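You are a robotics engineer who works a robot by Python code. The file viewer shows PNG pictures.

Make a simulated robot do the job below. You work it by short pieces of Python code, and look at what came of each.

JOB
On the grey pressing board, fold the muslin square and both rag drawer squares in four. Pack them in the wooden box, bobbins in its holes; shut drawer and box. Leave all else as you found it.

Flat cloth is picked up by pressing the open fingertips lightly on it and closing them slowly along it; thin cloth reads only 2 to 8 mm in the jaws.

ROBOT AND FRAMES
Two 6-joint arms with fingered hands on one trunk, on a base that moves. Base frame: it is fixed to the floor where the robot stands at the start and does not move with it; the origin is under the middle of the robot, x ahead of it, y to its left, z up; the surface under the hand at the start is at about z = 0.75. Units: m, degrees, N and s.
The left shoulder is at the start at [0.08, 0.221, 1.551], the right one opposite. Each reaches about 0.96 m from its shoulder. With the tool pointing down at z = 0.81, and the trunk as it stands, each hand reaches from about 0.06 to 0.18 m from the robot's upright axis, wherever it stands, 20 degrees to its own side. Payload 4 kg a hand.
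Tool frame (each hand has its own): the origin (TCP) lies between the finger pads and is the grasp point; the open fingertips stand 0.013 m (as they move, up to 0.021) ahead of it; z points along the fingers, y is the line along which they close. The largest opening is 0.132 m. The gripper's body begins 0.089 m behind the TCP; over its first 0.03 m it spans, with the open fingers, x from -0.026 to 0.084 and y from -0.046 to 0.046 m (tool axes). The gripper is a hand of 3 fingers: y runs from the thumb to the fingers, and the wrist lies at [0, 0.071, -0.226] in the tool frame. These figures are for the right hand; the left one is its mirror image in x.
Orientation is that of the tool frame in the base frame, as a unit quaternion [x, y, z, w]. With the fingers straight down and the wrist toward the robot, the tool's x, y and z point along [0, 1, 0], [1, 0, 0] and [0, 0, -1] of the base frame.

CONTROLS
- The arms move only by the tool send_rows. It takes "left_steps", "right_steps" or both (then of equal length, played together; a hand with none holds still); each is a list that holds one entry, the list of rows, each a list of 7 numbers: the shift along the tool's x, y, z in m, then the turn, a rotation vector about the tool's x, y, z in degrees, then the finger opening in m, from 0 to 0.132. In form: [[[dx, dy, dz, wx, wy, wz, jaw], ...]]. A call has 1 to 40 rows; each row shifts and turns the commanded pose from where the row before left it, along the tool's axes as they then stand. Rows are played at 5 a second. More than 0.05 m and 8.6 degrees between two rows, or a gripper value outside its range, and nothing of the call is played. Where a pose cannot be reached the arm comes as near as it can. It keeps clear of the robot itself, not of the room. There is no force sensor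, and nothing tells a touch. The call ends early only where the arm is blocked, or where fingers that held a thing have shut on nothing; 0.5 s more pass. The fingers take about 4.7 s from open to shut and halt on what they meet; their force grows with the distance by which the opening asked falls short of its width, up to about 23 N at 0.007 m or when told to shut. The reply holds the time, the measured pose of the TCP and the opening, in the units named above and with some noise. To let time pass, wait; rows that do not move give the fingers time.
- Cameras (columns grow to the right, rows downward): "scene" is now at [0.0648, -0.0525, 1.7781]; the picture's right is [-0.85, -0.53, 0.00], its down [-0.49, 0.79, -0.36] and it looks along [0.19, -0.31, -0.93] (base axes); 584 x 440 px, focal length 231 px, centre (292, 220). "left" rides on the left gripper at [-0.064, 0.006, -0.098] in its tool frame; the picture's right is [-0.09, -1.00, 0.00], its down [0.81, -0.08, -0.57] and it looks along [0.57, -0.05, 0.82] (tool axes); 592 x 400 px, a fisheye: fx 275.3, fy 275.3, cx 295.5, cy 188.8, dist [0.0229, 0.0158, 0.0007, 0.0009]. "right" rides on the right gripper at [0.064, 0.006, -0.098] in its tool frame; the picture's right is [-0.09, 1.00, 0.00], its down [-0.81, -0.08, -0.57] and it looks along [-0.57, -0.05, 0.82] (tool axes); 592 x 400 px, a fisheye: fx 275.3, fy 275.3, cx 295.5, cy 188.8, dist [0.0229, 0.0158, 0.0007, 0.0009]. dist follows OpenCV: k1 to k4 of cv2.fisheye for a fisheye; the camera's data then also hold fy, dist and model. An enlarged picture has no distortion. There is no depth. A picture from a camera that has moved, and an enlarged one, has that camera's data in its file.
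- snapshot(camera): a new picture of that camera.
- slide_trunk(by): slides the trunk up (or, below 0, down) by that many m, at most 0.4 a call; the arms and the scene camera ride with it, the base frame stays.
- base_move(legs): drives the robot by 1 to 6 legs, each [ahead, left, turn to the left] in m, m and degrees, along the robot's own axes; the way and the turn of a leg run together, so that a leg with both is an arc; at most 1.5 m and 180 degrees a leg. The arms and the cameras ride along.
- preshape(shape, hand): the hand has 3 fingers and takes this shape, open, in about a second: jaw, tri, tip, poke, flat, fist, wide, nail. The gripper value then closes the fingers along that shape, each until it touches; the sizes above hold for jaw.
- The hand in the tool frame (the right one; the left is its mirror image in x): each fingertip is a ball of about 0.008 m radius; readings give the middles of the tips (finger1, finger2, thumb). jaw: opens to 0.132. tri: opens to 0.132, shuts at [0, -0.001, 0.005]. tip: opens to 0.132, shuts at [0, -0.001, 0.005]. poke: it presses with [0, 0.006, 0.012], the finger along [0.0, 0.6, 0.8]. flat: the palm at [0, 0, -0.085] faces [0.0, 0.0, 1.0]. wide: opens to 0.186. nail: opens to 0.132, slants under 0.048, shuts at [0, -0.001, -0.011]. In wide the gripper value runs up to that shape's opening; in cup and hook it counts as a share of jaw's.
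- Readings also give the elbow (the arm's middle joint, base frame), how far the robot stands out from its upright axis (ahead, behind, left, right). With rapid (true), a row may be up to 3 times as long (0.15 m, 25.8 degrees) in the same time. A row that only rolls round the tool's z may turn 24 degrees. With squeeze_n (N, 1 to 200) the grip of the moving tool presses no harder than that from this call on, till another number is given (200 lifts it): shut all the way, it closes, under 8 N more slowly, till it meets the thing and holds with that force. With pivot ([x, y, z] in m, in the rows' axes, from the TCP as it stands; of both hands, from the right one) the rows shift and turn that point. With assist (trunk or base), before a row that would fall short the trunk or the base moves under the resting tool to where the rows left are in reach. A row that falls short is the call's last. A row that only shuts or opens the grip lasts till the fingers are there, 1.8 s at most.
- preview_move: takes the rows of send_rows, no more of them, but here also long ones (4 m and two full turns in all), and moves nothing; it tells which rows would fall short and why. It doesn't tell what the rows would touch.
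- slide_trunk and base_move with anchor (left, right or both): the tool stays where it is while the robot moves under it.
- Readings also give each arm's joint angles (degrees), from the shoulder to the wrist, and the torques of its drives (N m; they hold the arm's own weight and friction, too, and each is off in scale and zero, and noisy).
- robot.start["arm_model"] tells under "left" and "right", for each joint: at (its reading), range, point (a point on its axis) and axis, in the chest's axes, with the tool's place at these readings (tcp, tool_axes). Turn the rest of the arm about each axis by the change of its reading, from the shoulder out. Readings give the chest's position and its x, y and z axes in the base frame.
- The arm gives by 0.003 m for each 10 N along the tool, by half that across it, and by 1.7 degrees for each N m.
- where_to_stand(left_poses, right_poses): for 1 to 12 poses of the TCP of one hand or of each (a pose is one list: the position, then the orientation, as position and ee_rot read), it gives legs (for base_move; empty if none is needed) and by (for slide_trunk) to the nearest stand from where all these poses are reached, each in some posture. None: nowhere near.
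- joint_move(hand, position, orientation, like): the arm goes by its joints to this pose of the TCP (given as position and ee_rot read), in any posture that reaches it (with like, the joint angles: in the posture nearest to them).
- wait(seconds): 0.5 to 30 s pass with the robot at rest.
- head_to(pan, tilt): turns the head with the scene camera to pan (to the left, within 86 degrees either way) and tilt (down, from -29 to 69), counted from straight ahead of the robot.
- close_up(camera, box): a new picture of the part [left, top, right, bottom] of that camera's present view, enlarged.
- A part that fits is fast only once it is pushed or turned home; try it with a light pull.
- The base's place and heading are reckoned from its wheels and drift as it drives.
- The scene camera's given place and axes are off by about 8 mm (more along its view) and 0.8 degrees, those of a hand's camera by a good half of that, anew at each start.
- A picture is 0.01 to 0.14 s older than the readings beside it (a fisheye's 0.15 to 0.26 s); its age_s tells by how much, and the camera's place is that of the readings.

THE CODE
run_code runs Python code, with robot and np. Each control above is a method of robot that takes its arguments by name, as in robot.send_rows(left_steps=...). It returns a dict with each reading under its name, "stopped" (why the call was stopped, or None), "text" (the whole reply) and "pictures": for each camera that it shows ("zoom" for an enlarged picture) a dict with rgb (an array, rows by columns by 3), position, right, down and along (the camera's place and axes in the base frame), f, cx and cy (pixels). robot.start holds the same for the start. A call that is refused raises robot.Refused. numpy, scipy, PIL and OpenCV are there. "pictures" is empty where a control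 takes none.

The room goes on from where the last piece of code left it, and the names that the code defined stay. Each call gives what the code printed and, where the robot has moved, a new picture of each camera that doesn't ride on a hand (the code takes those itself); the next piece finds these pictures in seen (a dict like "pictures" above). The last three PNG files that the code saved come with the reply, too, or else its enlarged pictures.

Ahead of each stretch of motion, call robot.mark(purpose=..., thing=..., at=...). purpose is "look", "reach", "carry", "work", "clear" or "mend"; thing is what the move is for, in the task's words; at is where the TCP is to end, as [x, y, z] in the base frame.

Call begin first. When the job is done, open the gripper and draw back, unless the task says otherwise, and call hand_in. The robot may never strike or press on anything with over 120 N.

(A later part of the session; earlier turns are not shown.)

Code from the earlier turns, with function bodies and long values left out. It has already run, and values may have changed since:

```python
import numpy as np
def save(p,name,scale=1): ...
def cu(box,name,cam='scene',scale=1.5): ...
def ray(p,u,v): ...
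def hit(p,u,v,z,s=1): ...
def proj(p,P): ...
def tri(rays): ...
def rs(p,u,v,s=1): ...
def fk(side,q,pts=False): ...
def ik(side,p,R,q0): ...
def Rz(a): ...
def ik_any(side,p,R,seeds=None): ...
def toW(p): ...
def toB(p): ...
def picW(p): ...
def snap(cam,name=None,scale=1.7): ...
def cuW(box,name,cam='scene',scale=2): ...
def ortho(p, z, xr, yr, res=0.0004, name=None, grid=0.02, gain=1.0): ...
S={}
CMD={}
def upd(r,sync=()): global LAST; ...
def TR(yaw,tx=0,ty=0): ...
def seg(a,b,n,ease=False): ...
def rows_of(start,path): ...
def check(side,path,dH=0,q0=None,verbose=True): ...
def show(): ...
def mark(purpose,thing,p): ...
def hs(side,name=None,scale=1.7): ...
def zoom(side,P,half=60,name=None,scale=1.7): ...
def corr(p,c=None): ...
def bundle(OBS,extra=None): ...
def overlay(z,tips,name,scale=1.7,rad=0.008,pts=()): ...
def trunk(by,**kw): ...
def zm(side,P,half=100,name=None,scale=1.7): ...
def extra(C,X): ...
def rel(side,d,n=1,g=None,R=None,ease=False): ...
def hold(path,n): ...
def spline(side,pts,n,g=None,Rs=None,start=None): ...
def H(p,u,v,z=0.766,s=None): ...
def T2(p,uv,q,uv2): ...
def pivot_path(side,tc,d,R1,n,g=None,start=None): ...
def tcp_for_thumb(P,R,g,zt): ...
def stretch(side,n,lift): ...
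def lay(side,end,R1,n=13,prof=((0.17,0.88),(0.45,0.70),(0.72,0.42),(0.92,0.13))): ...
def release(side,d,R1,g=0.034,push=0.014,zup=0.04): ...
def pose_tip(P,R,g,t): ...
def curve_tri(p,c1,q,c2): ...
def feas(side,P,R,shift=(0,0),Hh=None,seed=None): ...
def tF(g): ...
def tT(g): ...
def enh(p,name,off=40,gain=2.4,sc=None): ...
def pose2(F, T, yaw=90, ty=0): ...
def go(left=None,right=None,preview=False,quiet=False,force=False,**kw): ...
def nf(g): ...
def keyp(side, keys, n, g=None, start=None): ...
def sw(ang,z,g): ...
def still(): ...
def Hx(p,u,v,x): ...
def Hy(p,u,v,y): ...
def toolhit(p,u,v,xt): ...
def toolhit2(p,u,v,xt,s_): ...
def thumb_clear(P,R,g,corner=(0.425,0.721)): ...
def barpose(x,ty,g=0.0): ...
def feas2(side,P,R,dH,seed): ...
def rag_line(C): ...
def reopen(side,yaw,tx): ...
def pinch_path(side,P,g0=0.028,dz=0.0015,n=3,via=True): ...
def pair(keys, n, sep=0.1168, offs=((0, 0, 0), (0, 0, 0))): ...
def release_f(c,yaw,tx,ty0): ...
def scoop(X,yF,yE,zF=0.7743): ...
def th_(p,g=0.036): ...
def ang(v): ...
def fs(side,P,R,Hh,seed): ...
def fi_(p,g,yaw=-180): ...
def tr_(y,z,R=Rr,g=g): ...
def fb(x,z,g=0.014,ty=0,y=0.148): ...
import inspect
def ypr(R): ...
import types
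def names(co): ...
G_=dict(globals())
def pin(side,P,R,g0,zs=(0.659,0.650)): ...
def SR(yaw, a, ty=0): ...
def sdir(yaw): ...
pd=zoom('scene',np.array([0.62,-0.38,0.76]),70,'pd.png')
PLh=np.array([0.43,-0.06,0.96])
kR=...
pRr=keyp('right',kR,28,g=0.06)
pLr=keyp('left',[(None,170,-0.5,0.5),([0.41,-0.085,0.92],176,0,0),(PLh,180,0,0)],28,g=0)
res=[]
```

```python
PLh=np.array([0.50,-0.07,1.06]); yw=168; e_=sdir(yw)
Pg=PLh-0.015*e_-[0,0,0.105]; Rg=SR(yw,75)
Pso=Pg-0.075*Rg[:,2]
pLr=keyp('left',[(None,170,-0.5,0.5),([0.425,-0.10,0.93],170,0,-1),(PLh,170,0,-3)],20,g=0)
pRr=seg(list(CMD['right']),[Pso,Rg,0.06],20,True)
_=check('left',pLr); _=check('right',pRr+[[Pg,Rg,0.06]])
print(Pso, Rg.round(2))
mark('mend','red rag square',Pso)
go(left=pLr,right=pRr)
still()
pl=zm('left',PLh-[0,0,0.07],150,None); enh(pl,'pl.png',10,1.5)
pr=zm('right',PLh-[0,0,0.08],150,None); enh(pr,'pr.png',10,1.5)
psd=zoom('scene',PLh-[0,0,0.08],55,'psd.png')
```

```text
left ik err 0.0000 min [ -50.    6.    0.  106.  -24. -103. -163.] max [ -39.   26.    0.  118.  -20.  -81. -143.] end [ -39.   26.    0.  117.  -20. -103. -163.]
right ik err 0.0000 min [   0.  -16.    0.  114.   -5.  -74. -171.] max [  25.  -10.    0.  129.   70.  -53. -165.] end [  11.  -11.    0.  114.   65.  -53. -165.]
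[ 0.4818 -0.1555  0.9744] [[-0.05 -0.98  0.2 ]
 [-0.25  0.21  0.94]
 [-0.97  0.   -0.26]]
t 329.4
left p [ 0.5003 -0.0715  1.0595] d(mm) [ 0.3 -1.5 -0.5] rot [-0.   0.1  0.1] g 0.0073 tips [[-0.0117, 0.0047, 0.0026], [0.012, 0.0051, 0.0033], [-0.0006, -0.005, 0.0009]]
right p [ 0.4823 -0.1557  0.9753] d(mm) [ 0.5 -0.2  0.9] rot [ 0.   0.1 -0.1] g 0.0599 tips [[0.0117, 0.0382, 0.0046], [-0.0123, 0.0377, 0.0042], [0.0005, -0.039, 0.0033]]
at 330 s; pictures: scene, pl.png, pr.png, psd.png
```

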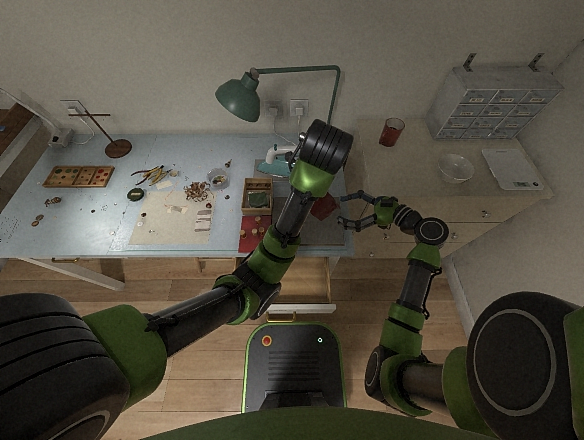

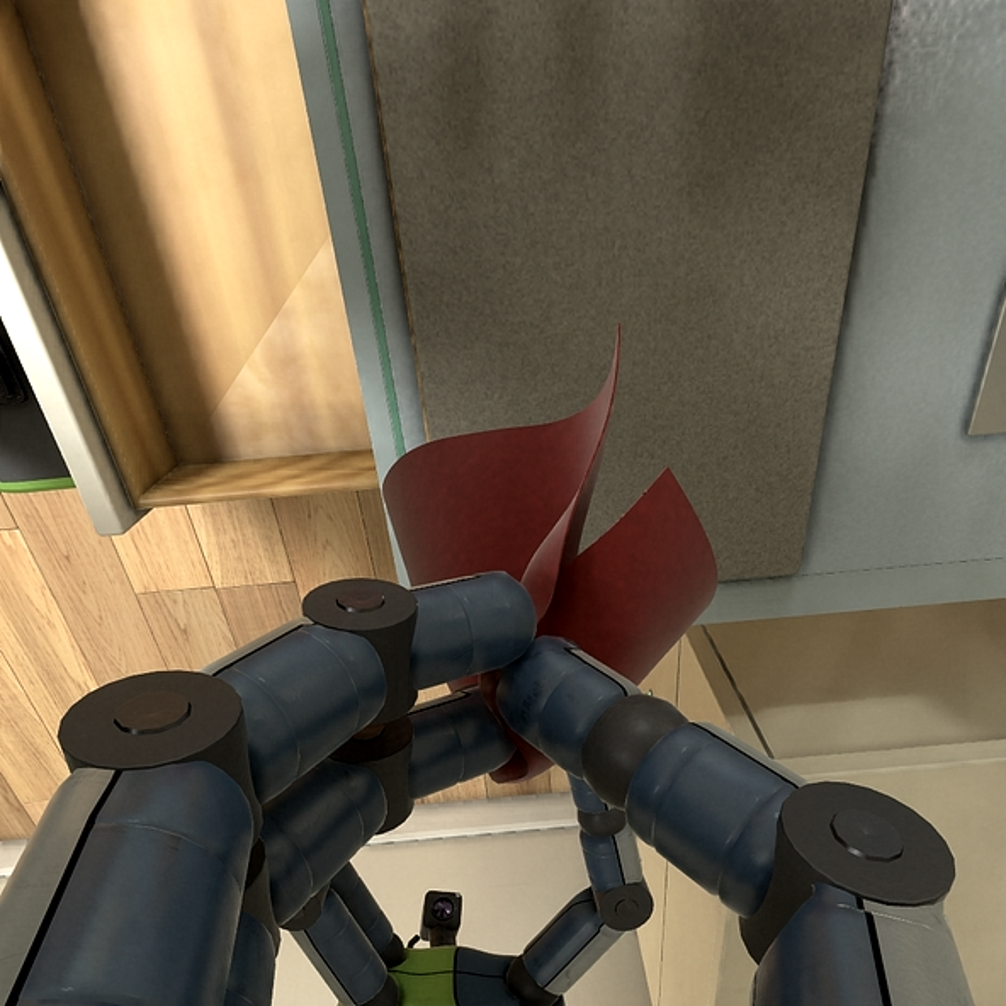

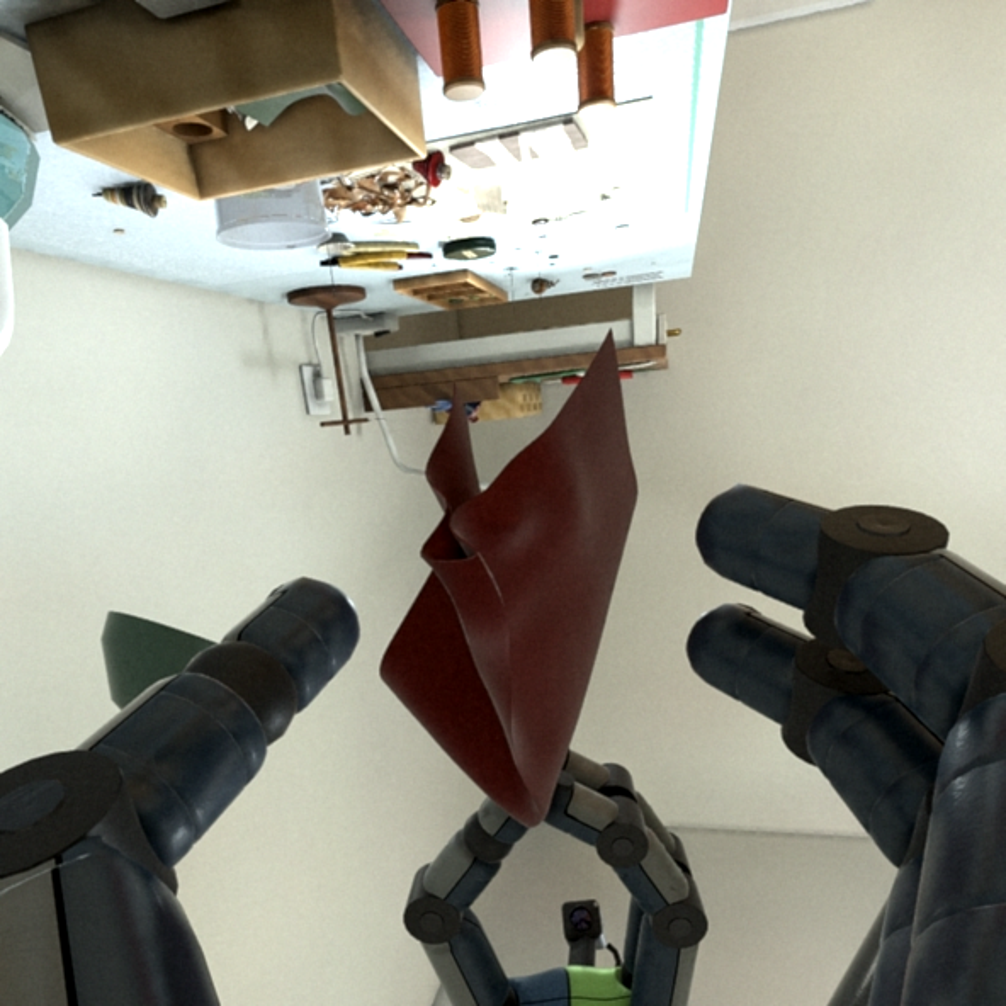

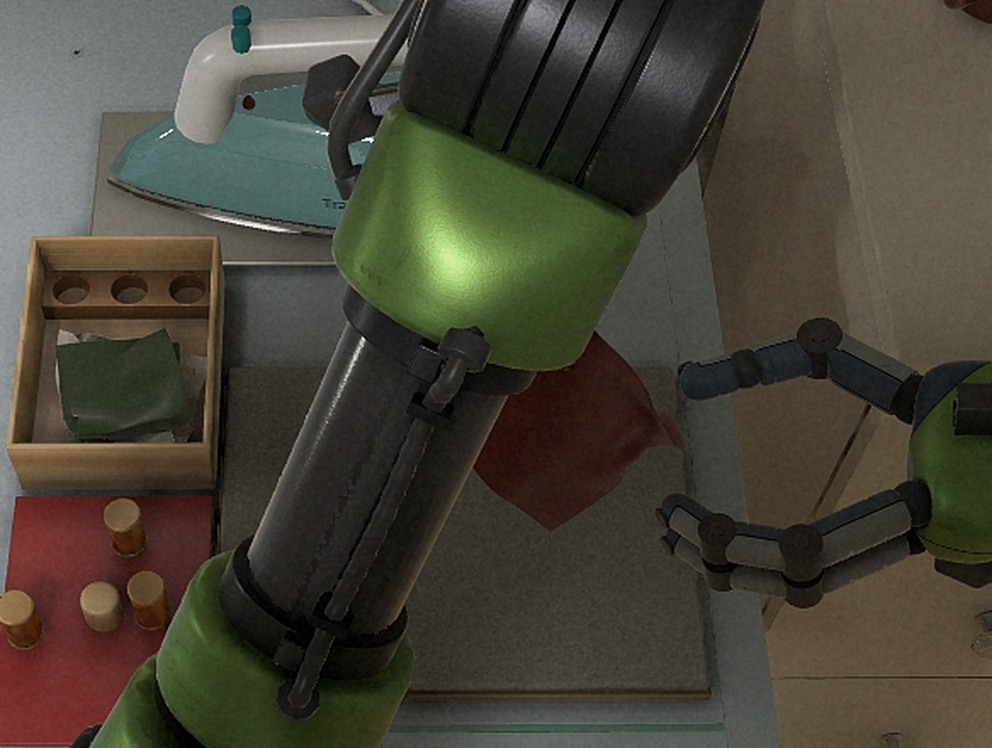

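```python
pr2=zm('right',np.array([0.505,-0.115,0.965]),75,None); enh(pr2,'pr2.png',3,2.6)
ps2=zoom('scene',np.array([0.497,-0.105,0.975]),18,None); enh(ps2,'ps2.png',10,2.4)
pl2=zm('left',np.array([0.50,-0.11,0.97]),70,None); enh(pl2,'pl2.png',3,2.2)
print(T2(pr,(612,330),psd,(553,529)))
print(T2(pr,(480,558),psd,(682,447)))
print(pr['position'],pl['position'],psd['position'])
```

```text
(array([ 0.4898, -0.0557,  0.9312]), 18.2)
(array([ 0.5107, -0.1007,  0.9776]), 7.1)
[ 0.4525 -0.2615  0.9386] [ 0.5006 -0.0073  1.1586] [ 0.1052 -0.0052  1.5859]
at 330 s; pictures: pr2.png, ps2.png, pl2.png
```

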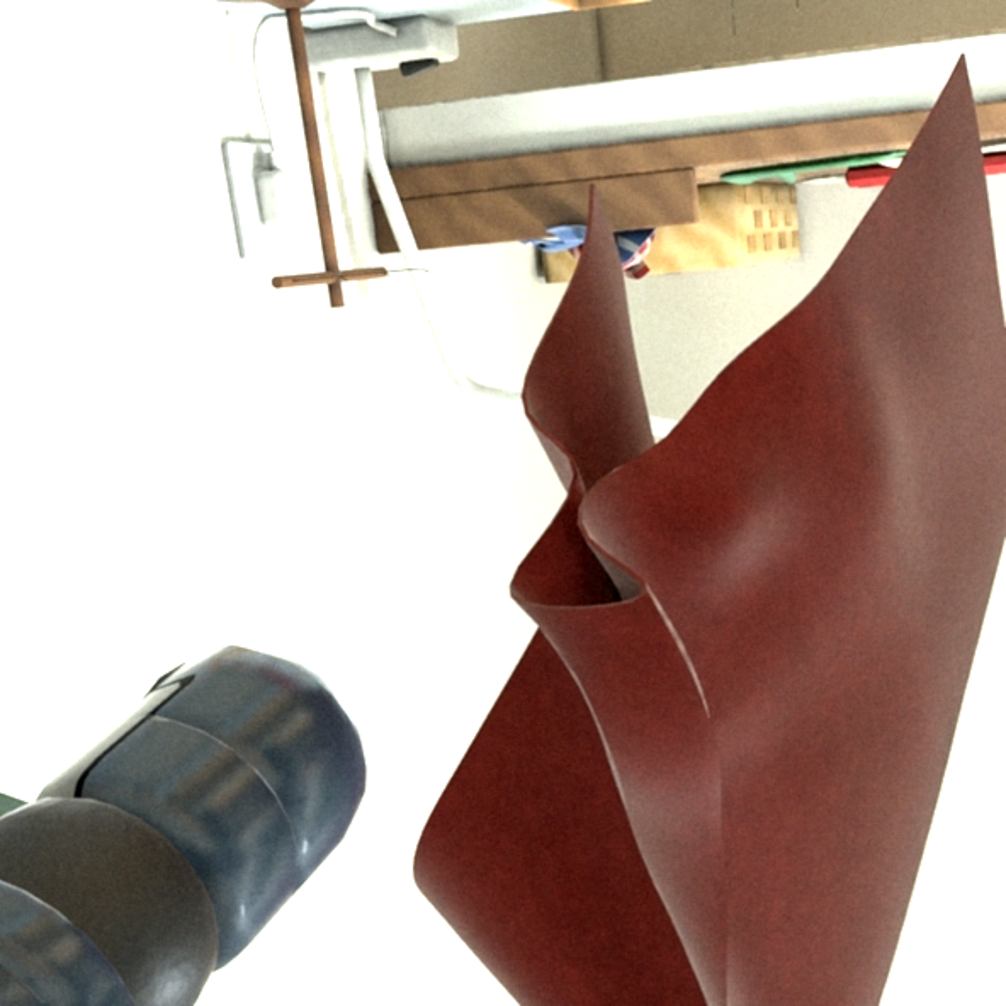

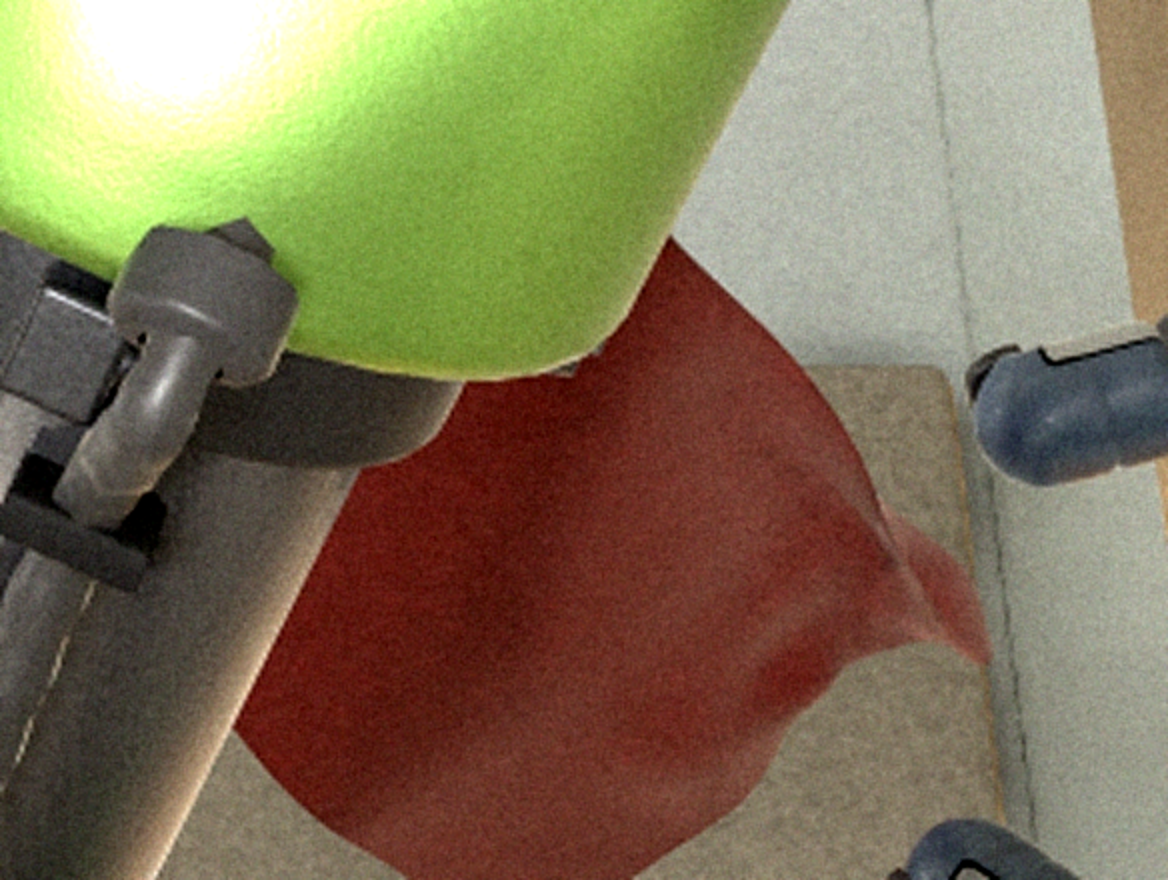

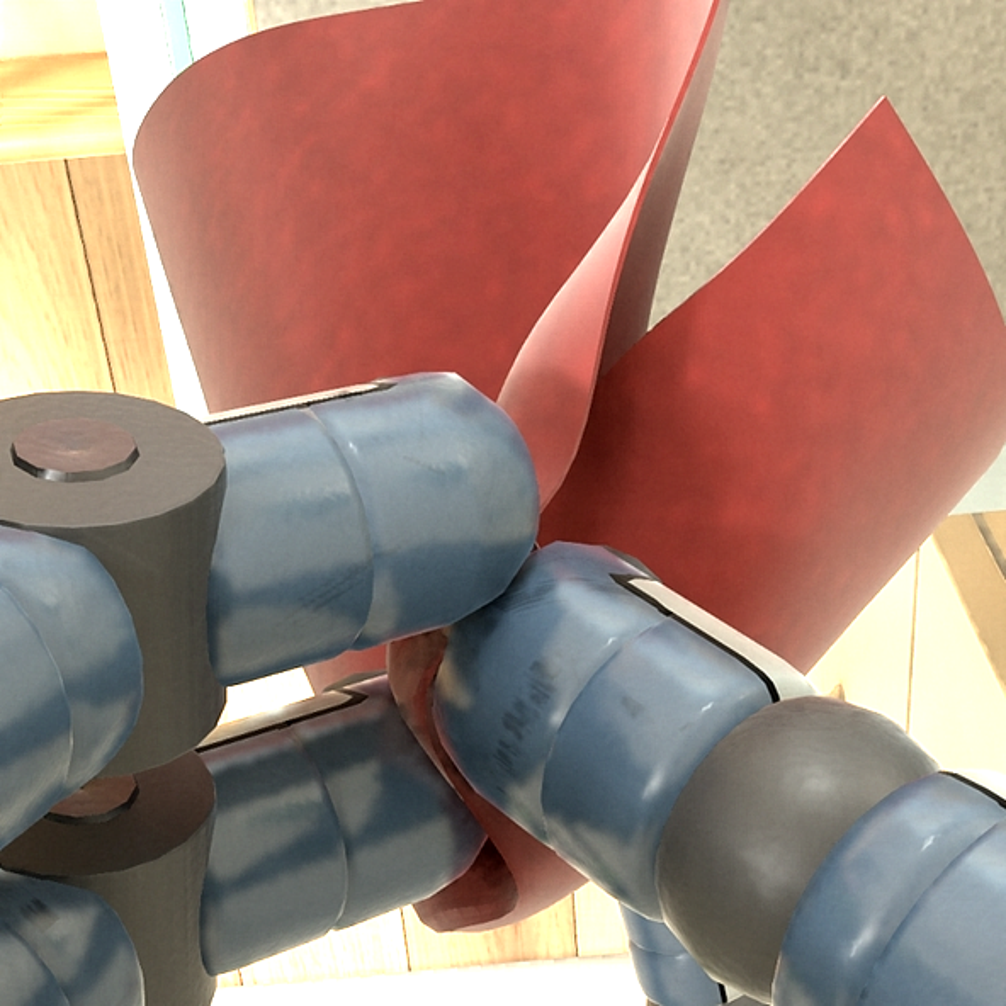

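```python
def ray(p,u,v,s=1.7):
    P1=Hx(p,u,v,2.0); o=np.array(p['position']); 
    P0=Hx(p,u,v,1.0); d=P1-P0; d/=np.linalg.norm(d)
    return P0,d
tipsW=S['right']['p']+ (S['right']['R']@np.array(S['right']['tips']).T).T
print(tipsW.round(4))
print(ps2['rgb'].shape, psd['rgb'].shape)
def dist_to(p,uv,P):
    o,d=ray(p,*uv); w=P-o; return (w-d*(w@d))
# ps2 was saved at 2x; H expects default scale
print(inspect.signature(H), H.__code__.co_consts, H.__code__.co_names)
for nm,uv,P in [('thumb',(692,384),tipsW[2]),('f2',(678,506),tipsW[1])]:
    print(nm,(dist_to(psd,uv,P)*1000).round(1))
print(H(psd,692,384,tipsW[2][2]), H(ps2,1035,425,tipsW[2][2]), H(ps2,1035,425,tipsW[2][2],2.0))
```

```text
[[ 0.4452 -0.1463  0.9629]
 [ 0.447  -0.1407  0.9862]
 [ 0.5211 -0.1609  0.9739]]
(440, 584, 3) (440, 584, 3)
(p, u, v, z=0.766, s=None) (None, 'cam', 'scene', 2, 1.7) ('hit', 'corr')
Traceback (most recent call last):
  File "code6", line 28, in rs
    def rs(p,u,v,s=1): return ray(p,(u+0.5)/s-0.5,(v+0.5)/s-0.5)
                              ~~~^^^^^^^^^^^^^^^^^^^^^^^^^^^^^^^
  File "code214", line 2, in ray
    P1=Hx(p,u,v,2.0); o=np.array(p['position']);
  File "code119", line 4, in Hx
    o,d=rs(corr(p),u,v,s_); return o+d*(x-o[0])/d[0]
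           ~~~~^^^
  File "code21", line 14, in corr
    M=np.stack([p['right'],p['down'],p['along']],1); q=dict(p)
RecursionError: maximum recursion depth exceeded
at 330 s; pictures: none, as the robot has not moved
```

```python
ray=G_['ray']
print([k for k,v in G_.items() if isinstance(v,types.FunctionType) and globals().get(k) is not v])
def myray(p,u,v):
    return rs(corr(p),u,v,2.0 if p['cam']=='scene' and p is ps2 else 1.7)
def dist_to(p,uv,P):
    o_,d_=myray(p,*uv); d_=d_/np.linalg.norm(d_); w=P-o_; return (w-d_*(w@d_))
for nm,p_,uv,P in [('thumb',psd,(692,384),tipsW[2]),('f2',psd,(678,506),tipsW[1]),('thumb2',ps2,(1035,425),tipsW[2])]:
    print(nm,(dist_to(p_,uv,P)*1000).round(1))
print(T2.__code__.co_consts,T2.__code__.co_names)
```

```text
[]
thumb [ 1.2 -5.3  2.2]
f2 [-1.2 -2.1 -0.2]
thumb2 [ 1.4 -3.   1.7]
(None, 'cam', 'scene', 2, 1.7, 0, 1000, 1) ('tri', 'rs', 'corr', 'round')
at 330 s; pictures: none, as the robot has not moved
```

```python
print('near lobe',T2(pr2,(646,592),ps2,(940,640)))
print('far lobe',T2(pr2,(513,592),ps2,(988,663)))
print('crease top',T2(pr2,(708,712),ps2,(885,530)))
print('NR',T2(pr2,(963,55),psd,(553*2/1.7,529*2/1.7)))
print('near valley',T2(pr2,(582,520),ps2,(850,662)))
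print('NL',T2(pl,(619,325),pr,(637,490)))
# spine line along the silhouette in the scene picture
for uv in [(670,237),(760,325),(835,415),(885,520),(940,640)]:
    o_,d_=myray(ps2,*uv)
    print(uv,[ (o_+d_*(x_-o_[0])/d_[0]).round(3).tolist() for x_ in (0.49,0.50)])
for uv in [(725,1000),(722,850),(708,712),(646,592),(513,592),(600,730),(660,900)]:
    print(uv,[Hy(pr2,*uv,y_).round(3).tolist() for y_ in (-0.11,-0.13)])
```

```text
near lobe (array([ 0.4927, -0.1443,  0.9636]), 0.5)
far lobe (array([ 0.4965, -0.1532,  0.9588]), 3.6)
crease top (array([ 0.4948, -0.1336,  0.979 ]), 4.4)
NR (array([ 0.4714, -0.0942,  0.9245]), 0.2)
near valley (array([ 0.4972, -0.1356,  0.9572]), 2.9)
NL (array([ 0.5006, -0.0258,  0.9735]), 30.4)
(670, 237) [[0.49, -0.098, 1.054], [0.5, -0.101, 1.04]]
(760, 325) [[0.49, -0.111, 1.037], [0.5, -0.114, 1.023]]
(835, 415) [[0.49, -0.122, 1.019], [0.5, -0.126, 1.004]]
(885, 520) [[0.49, -0.132, 0.996], [0.5, -0.135, 0.981]]
(940, 640) [[0.49, -0.143, 0.969], [0.5, -0.147, 0.953]]
(725, 1000) [[0.498, -0.11, 1.015], [0.493, -0.13, 1.005]]
(722, 850) [[0.497, -0.11, 0.998], [0.492, -0.13, 0.99]]
(708, 712) [[0.497, -0.11, 0.983], [0.492, -0.13, 0.977]]
(646, 592) [[0.502, -0.11, 0.97], [0.497, -0.13, 0.966]]
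(513, 592) [[0.516, -0.11, 0.97], [0.509, -0.13, 0.966]]
(600, 730) [[0.509, -0.11, 0.984], [0.502, -0.13, 0.979]]
(660, 900) [[0.504, -0.11, 1.003], [0.498, -0.13, 0.995]]
at 330 s; pictures: none, as the robot has not moved
```

```python
Rg=SR(166,75); Pg=np.array([0.4945,-0.1215,0.9775])
pth=seg(list(CMD['right']),[Pg,Rg,0.042],6,True)
_=check('right',pth)
mark('reach','red rag square',Pg)
go(right=pth)
still()
pr=zm('right',np.array([0.497,-0.11,0.975]),130,None); enh(pr,'pr.png',5,1.8)
ps2=zoom('scene',np.array([0.490,-0.115,0.975]),22,None); enh(ps2,'ps2.png',10,2.2)
```

```text
right ik err 0.0000 min [  18.  -11.    0.  116.   65.  -66. -166.] max [  24.  -10.    0.  117.   69.  -59. -163.] end [  18.  -11.    0.  117.   65.  -59. -163.]
t 331.8
left p [ 0.5004 -0.0714  1.0595] d(mm) [ 0.4 -1.4 -0.5] rot [-0.   0.1  0.1] g 0.0073 tips [[-0.0117, 0.0047, 0.0026], [0.012, 0.0051, 0.0033], [-0.0006, -0.005, 0.0009]]
right p [ 0.4952 -0.1213  0.979 ] d(mm) [0.7 0.2 1.5] rot [ 0.2  0.2 -0. ] g 0.0428 tips [[0.0124, 0.0291, 0.005], [-0.0115, 0.0294, 0.005], [0.0007, -0.0305, 0.004]]
at 332 s; pictures: scene, pr.png, ps2.png
```

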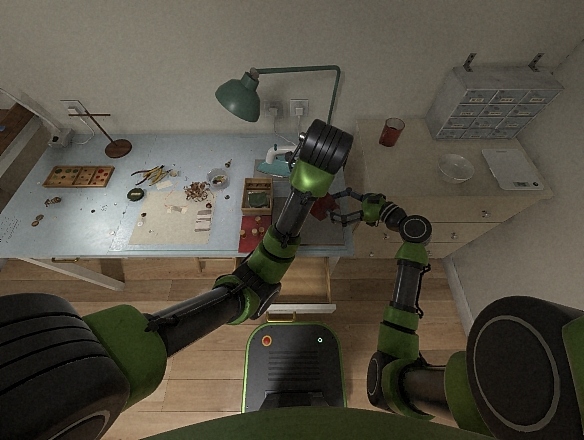

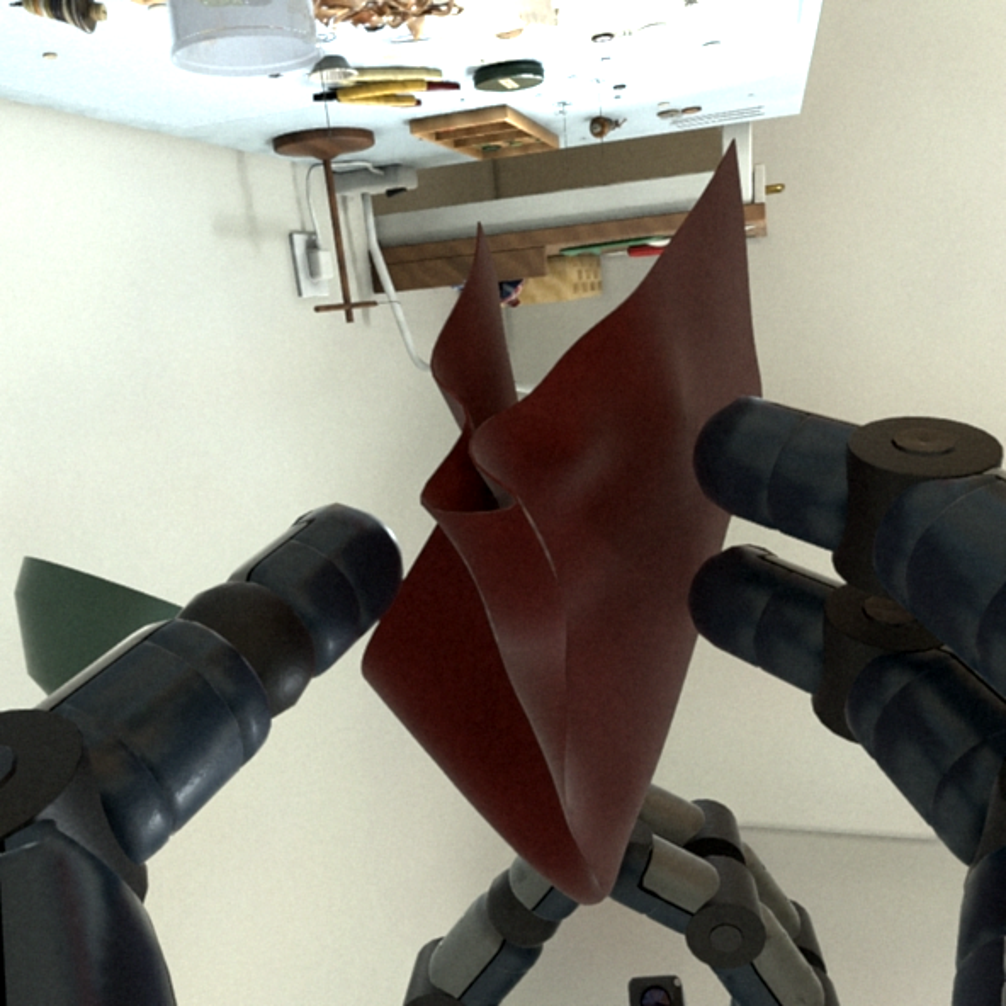

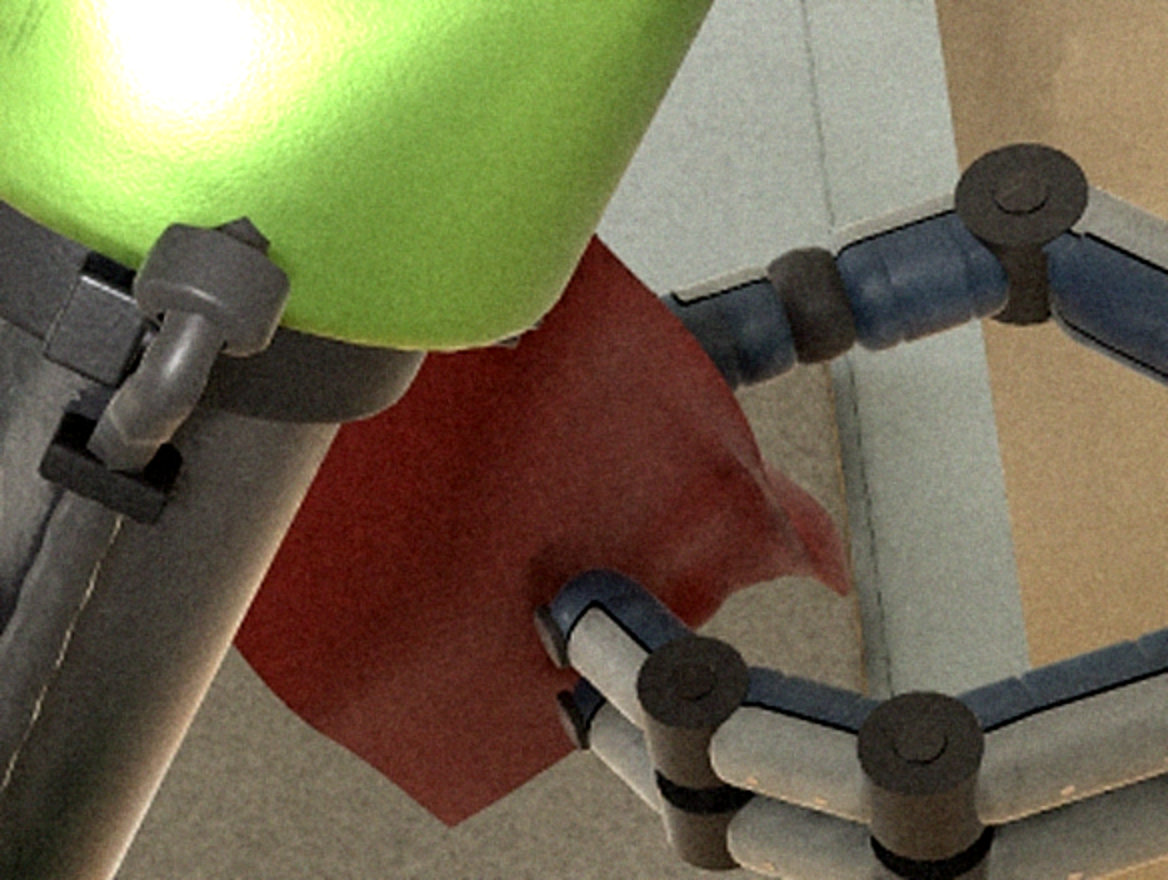

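```python
Pg2=Pg+np.array([0.003,0.001,0.003])
pth=[[Pg+(Pg2-Pg)*min(1,(i+1)/3),Rg,g_] for i,g_ in enumerate(np.linspace(0.042,0,10)[1:])]
go(right=pth)
still()
pr=zm('right',np.array([0.497,-0.11,0.975]),130,None); enh(pr,'pr.png',5,1.8)
ps2=zoom('scene',np.array([0.490,-0.115,0.975]),22,None); enh(ps2,'ps2.png',10,2.2)
```

```text
t 334.5
left p [ 0.5004 -0.0714  1.0595] d(mm) [ 0.4 -1.4 -0.5] rot [-0.   0.1  0.1] g 0.0073 tips [[-0.0117, 0.0047, 0.0026], [0.012, 0.0051, 0.0033], [-0.0006, -0.005, 0.0009]]
right p [ 0.4982 -0.1199  0.9815] d(mm) [0.7 0.6 1. ] rot [ 0.2  0.2 -0. ] g 0.0081 tips [[0.0129, 0.0054, 0.0031], [-0.0129, 0.0053, 0.0026], [-0.0001, -0.0047, -0.0003]]
at 335 s; pictures: scene, pr.png, ps2.png
```

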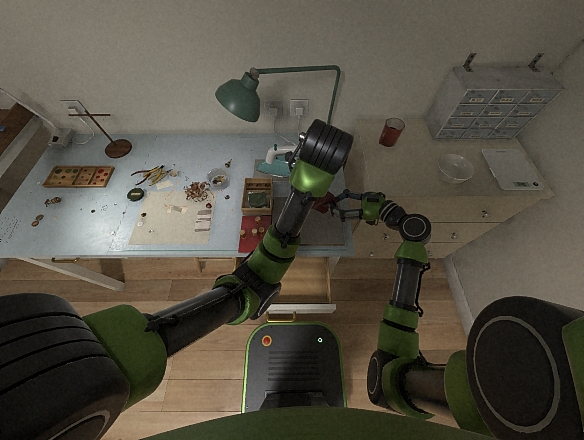

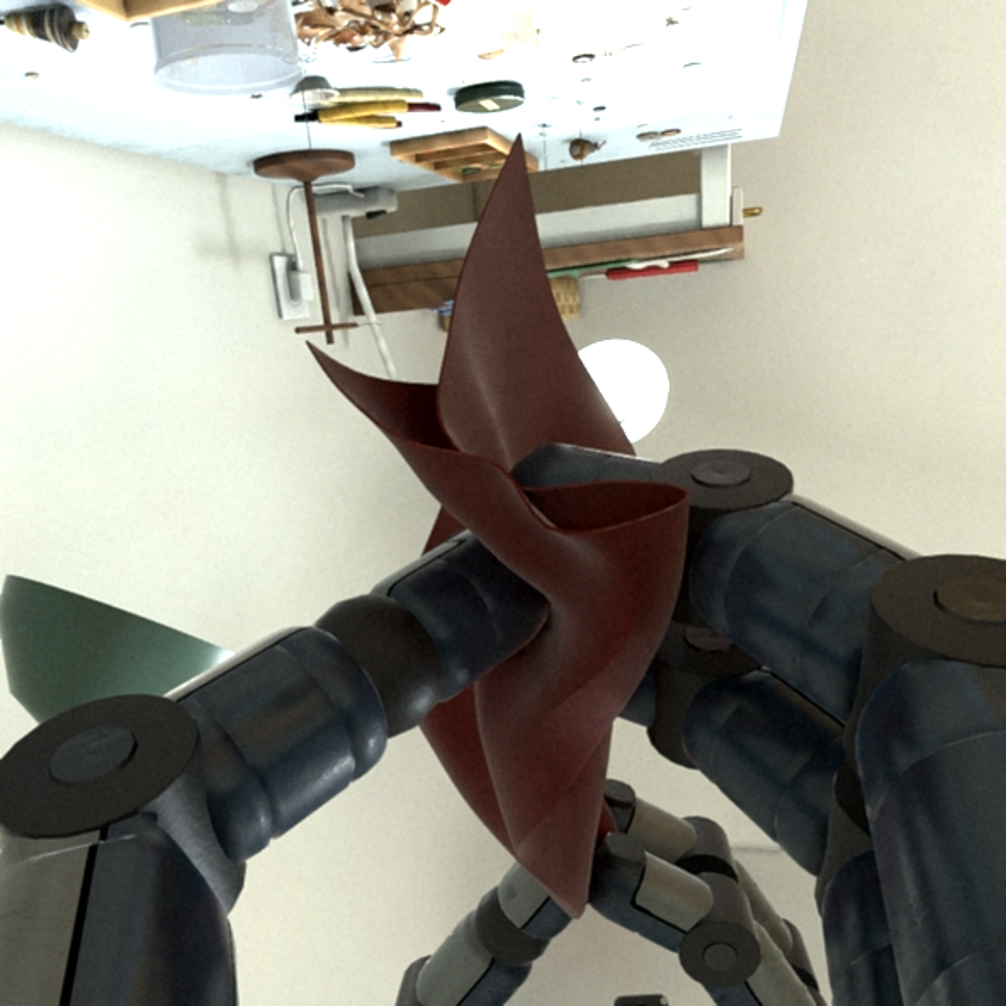

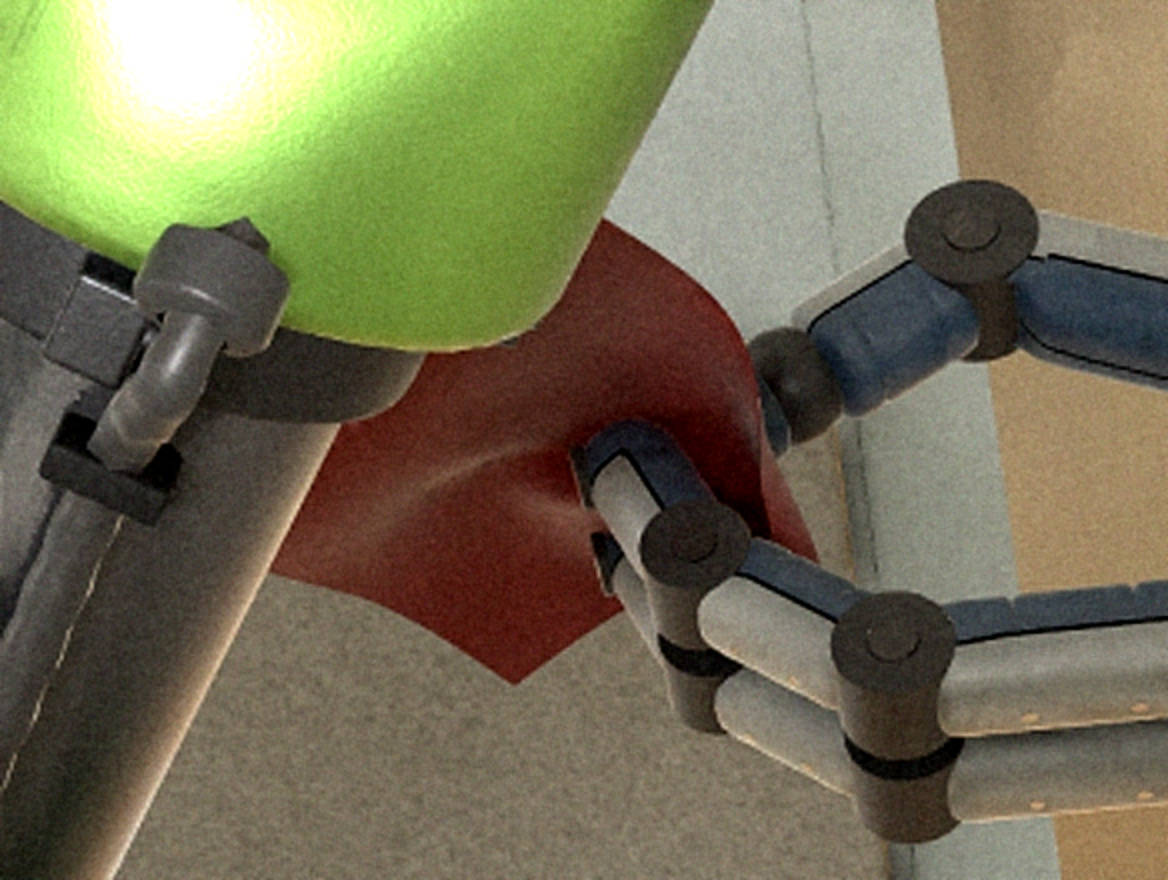

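```python
cL,cR=CMD['left'][0].copy(),CMD['right'][0].copy()
dv=cL-cR; sep0=np.linalg.norm(dv); phi0=np.degrees(np.arctan2(dv[2],dv[1])); c0=(cL+cR)/2
print(dv,sep0,phi0)
def two(c,phi,sep,ywR,ywL,ty,aR=None,dx=0.0):
    e=np.array([dx,np.cos(np.radians(phi)),np.sin(np.radians(phi))])
    aR=phi+(75-phi0) if aR is None else aR
    return [np.array(c)+e*sep/2,TR(ywL,0,ty),0.0],[np.array(c)-e*sep/2,SR(ywR,aR,ty),0.0]
c1=np.array([0.585,-0.170,0.865]); N=16
swL=[];swR=[]
for i in range(1,N+1):
    t_=i/N; s_=t_*t_*(3-2*t_)*0.5+t_*0.5
    l_,r_=two(c0+(c1-c0)*s_,phi0*(1-s_),sep0+(0.094-sep0)*s_,166,170,-3*(1-s_)-5*s_,dx=dv[0]/sep0*(1-s_))
    r_[1]=SR(166,phi0*(1-s_)+(75-phi0)-3*s_,-5*s_)
    swL.append(l_);swR.append(r_)
aEnd=75-phi0-3
endL,endR=two([0.50,-0.170,0.786],0,0.094,166,170,-18,aEnd)
_=check('left',swL+[endL]); _=check('right',swR+[endR]); print(aEnd)
# dresser corner height from two scene views is not available; use the hand camera
r_=robot.snapshot(camera='left')
```

```text
[0.0025 0.0505 0.0795] 0.0942165059848855 57.575465499744375
left ik err 0.0000 min [ -49.    8.    0.   82.  -44. -102. -162.] max [ -38.   26.    0.  116.  -20.  -55. -129.] end [ -49.    8.    0.   88.  -44.  -55. -129.]
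right ik err 0.0019 min [   4.  -17.    0.  107.    5.  -67. -172.] max [  17.    5.    0.  117.   63.  -35. -162.] end [   6.  -17.    0.  111.   11.  -35. -172.]
14.424534500255625
at 335 s; pictures: none, as the robot has not moved
```

```python
print(T2(pd,(443*2/1.7,340*2/1.7),pl,(772,757)))
swL=[];swR=[]
c1=np.array([0.575,-0.170,0.862])
for i in range(1,N+1):
    t_=i/N; s_=t_*t_*(3-2*t_)*0.5+t_*0.5
    l_,r_=two(c0+(c1-c0)*s_,phi0*(1-s_),sep0+(0.0955-sep0)*s_,166,170-3*s_,-3*(1-s_)-6*s_,dx=dv[0]/sep0*(1-s_))
    r_[1]=SR(166-3*s_,phi0*(1-s_)+(75-phi0)-3*s_,-6*s_)
    swL.append(l_);swR.append(r_)
endL,endR=two([0.50,-0.170,0.786],0,0.0955,163,167,-18,aEnd)
_=check('left',swL+[endL]); _=check('right',swR+[endR])
P_,R_=swR[-1][:2]
print([ (P_+R_@np.array(v)).round(3).tolist() for v in [(0.084,0.046,-0.089),(0.084,-0.046,-0.089),(0,0.071,-0.226)]])
go(left=swL,right=swR,preview=True)
```

```text
(array([ 0.6621, -0.3276,  0.7847]), 3.5)
left ik err 0.0000 min [ -49.    7.    0.   84.  -42. -102. -163.] max [ -39.   26.    0.  116.  -19.  -53. -133.] end [ -49.    7.    0.   88.  -42.  -53. -133.]
right ik err 0.0000 min [   4.  -17.    0.  109.    3.  -65. -167.] max [  17.    3.    0.  117.   63.  -34. -162.] end [   6.  -17.    0.  111.    8.  -34. -167.]
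[[0.494, -0.303, 0.919], [0.582, -0.33, 0.928], [0.468, -0.251, 1.071]]
every row is in reach
left fingertips at the last pose, as now bent (base frame): [[0.523, -0.524, 0.859], [0.513, -0.546, 0.858], [0.527, -0.538, 0.862]]
right fingertips at the last pose, as now bent (base frame): [[0.498, -0.637, 0.856], [0.507, -0.616, 0.863], [0.512, -0.632, 0.864]]
at 335 s; pictures: scene
```

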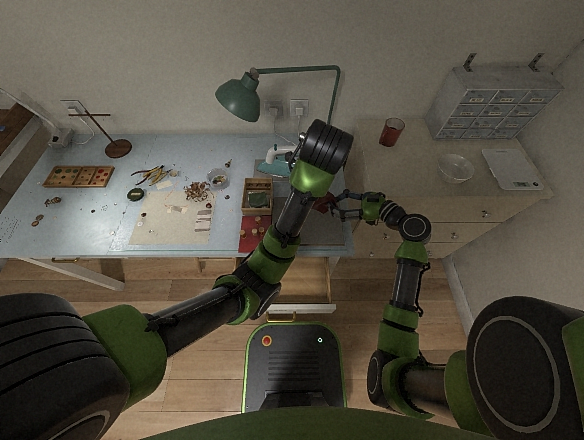

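```python
mark('carry','red rag square',[0.575,-0.122,0.862])
go(left=swL,right=swR)
still()
pl=zm('left',np.array([0.575,-0.15,0.825]),150,None); enh(pl,'pl.png',10,1.7)
pr=zm('right',np.array([0.575,-0.19,0.825]),150,None); enh(pr,'pr.png',10,1.7)
ps2=zoom('scene',np.array([0.575,-0.17,0.82]),30,None); enh(ps2,'ps2.png',10,2.0)
```

```text
t 338.3
left p [ 0.5753 -0.1234  0.8617] d(mm) [ 0.3 -1.2 -0.3] rot [-0.3 -0.1  0.4] g 0.0073 tips [[-0.0117, 0.0047, 0.0026], [0.012, 0.0051, 0.0033], [-0.0006, -0.005, 0.0009]]
right p [ 0.575  -0.2182  0.8634] d(mm) [-0.  -0.4  1.4] rot [-0.   0.1 -0.1] g 0.0059 tips [[0.0129, 0.0054, 0.0031], [-0.0128, 0.0056, 0.0038], [-0.0001, -0.0047, -0.0003]]
at 338 s; pictures: scene, pl.png, pr.png, ps2.png
```

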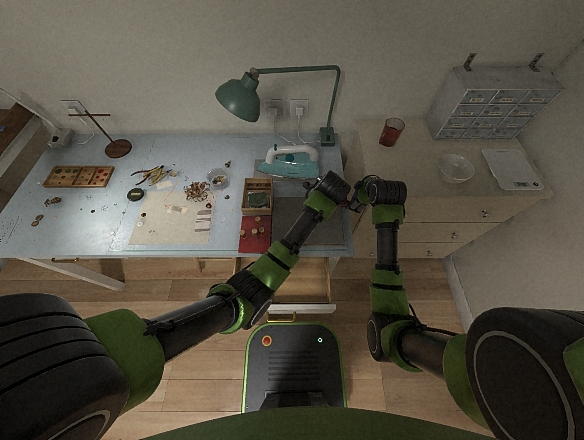

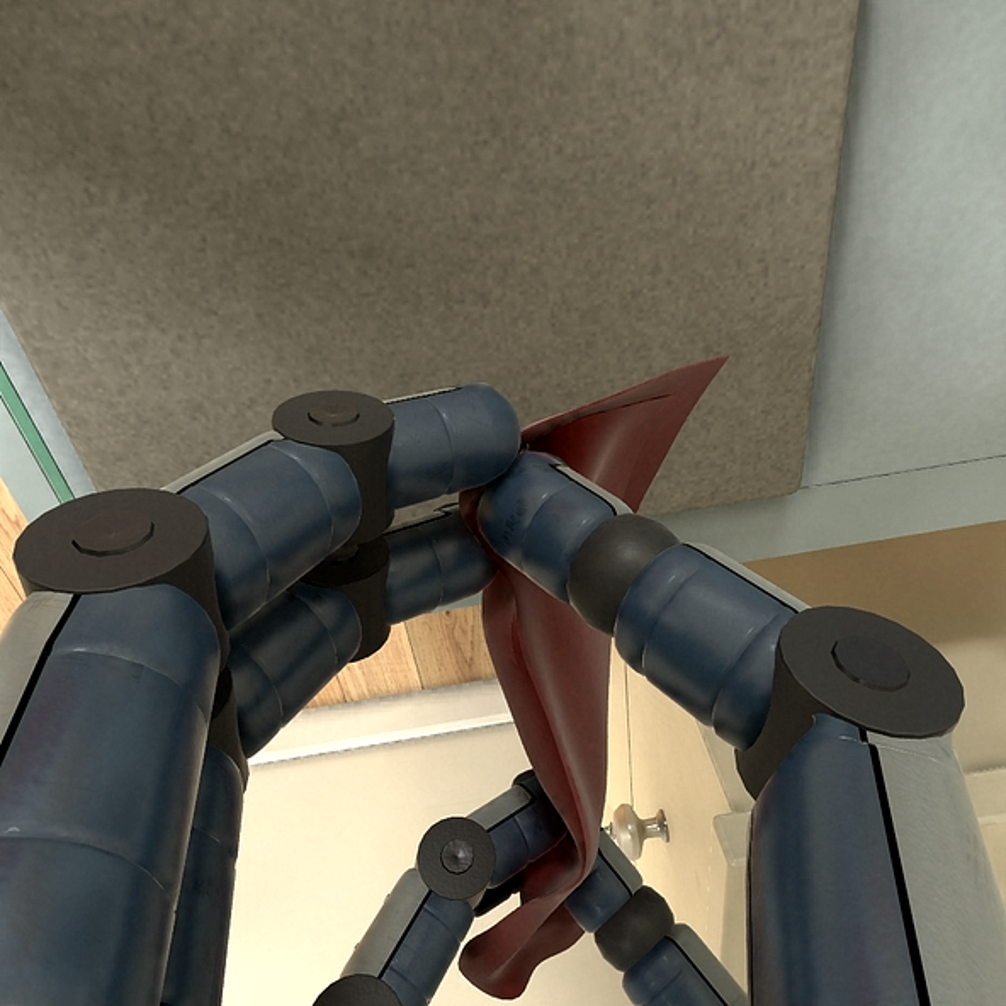

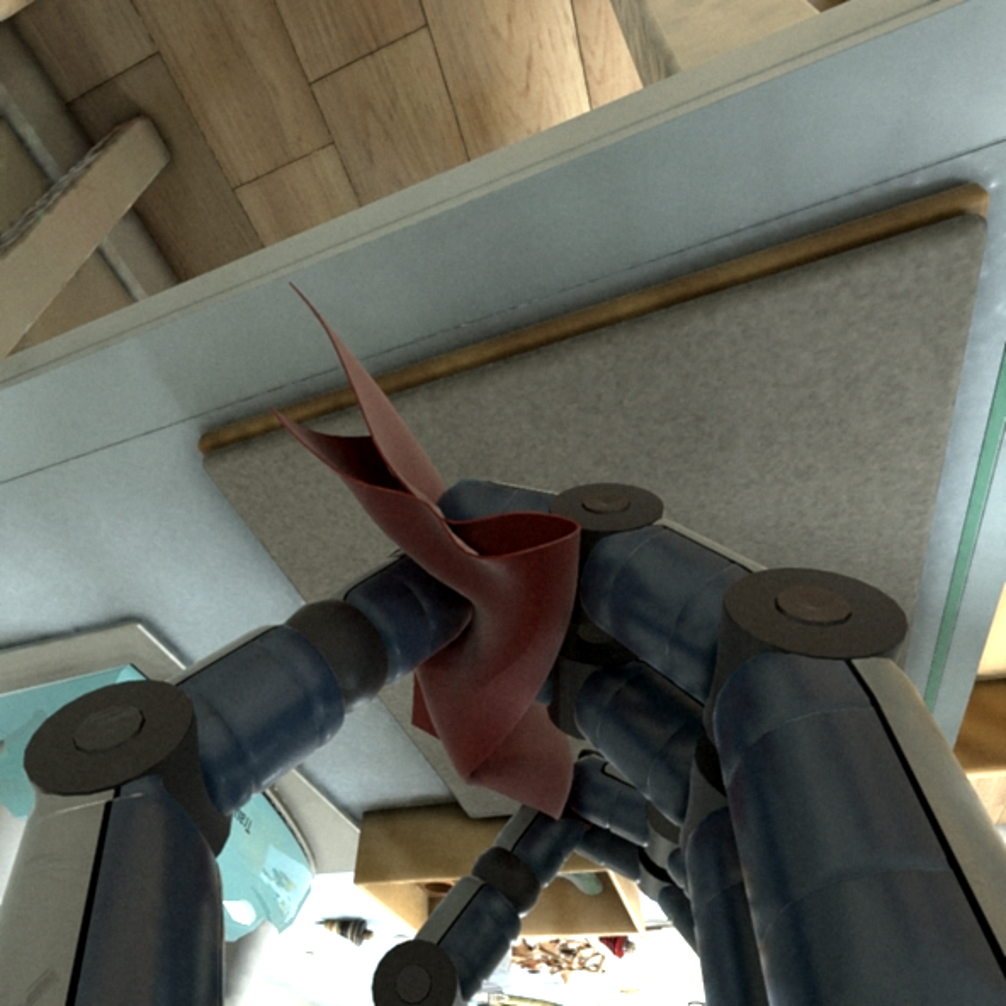

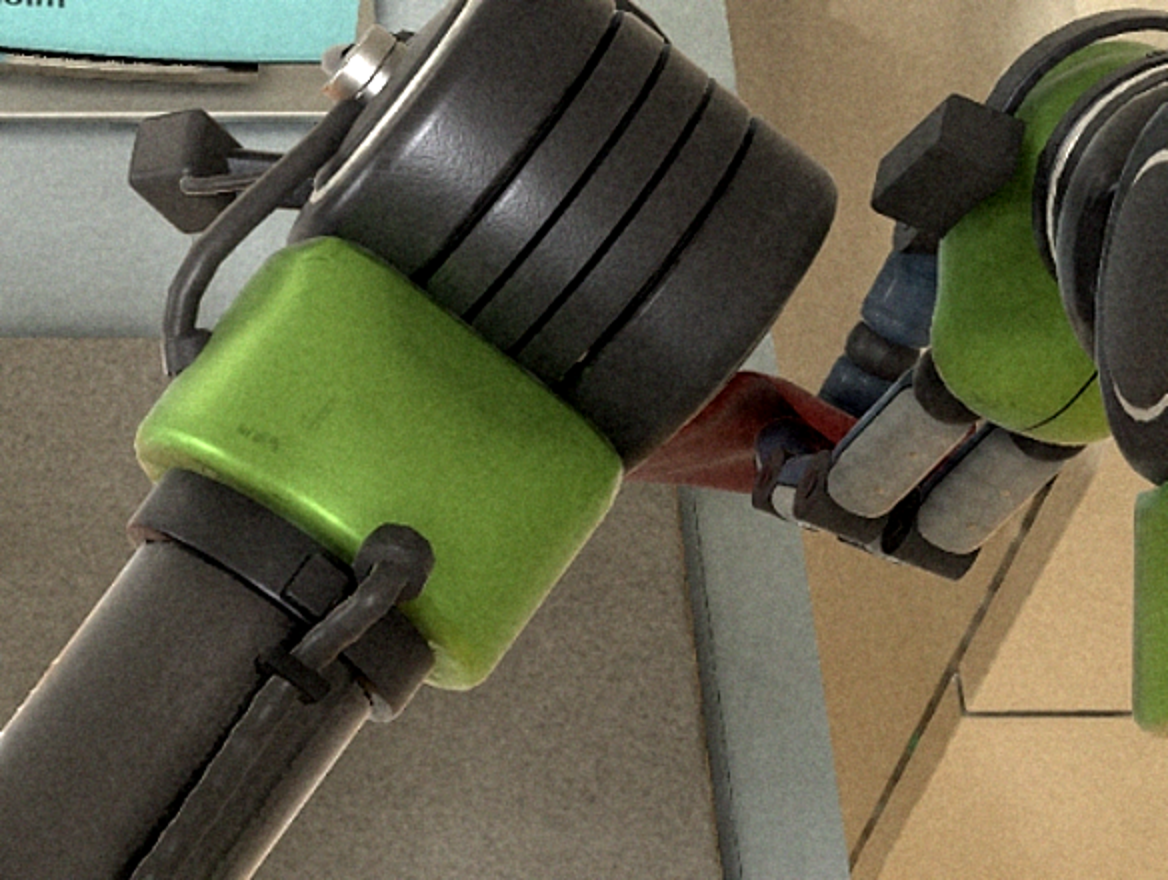

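```python
from scipy.interpolate import PchipInterpolator as PI
kx=np.array([[0.575,0.862,-6],[0.574,0.838,-8],[0.558,0.816,-12],[0.532,0.799,-16],[0.503,0.787,-18]])
dd=np.r_[0,np.cumsum(np.linalg.norm(np.diff(kx[:,:2],axis=0),axis=1))]; dd/=dd[-1]
f_=PI(dd,kx)
lyL=[];lyR=[]
for t_ in np.linspace(0,1,15)[1:]:
    x_,z_,ty_=f_(t_)
    l_,r_=two([x_,-0.170,z_],0,0.0955,163,167,ty_,aEnd)
    lyL.append(l_);lyR.append(r_)
mark('work','red rag square',lyL[-1][0])
go(left=lyL,right=lyR)
still()
pl=zm('left',np.array([0.52,-0.15,0.77]),150,None); enh(pl,'pl.png',10,1.7)
pr=zm('right',np.array([0.52,-0.20,0.77]),150,None); enh(pr,'pr.png',10,1.7)
```

```text
t 341.7
left p [ 0.5033 -0.1237  0.7868] d(mm) [ 0.3 -1.5 -0.2] rot [0.  0.1 0.2] g 0.0073 tips [[-0.0117, 0.0047, 0.0026], [0.012, 0.0051, 0.0033], [-0.0006, -0.005, 0.0009]]
right p [ 0.5028 -0.218   0.7885] d(mm) [-0.2 -0.3  1.5] rot [ 0.1  0.2 -0.1] g 0.0059 tips [[0.0129, 0.0054, 0.0031], [-0.0128, 0.0056, 0.0038], [-0.0001, -0.0047, -0.0003]]
at 342 s; pictures: scene, pl.png, pr.png
```

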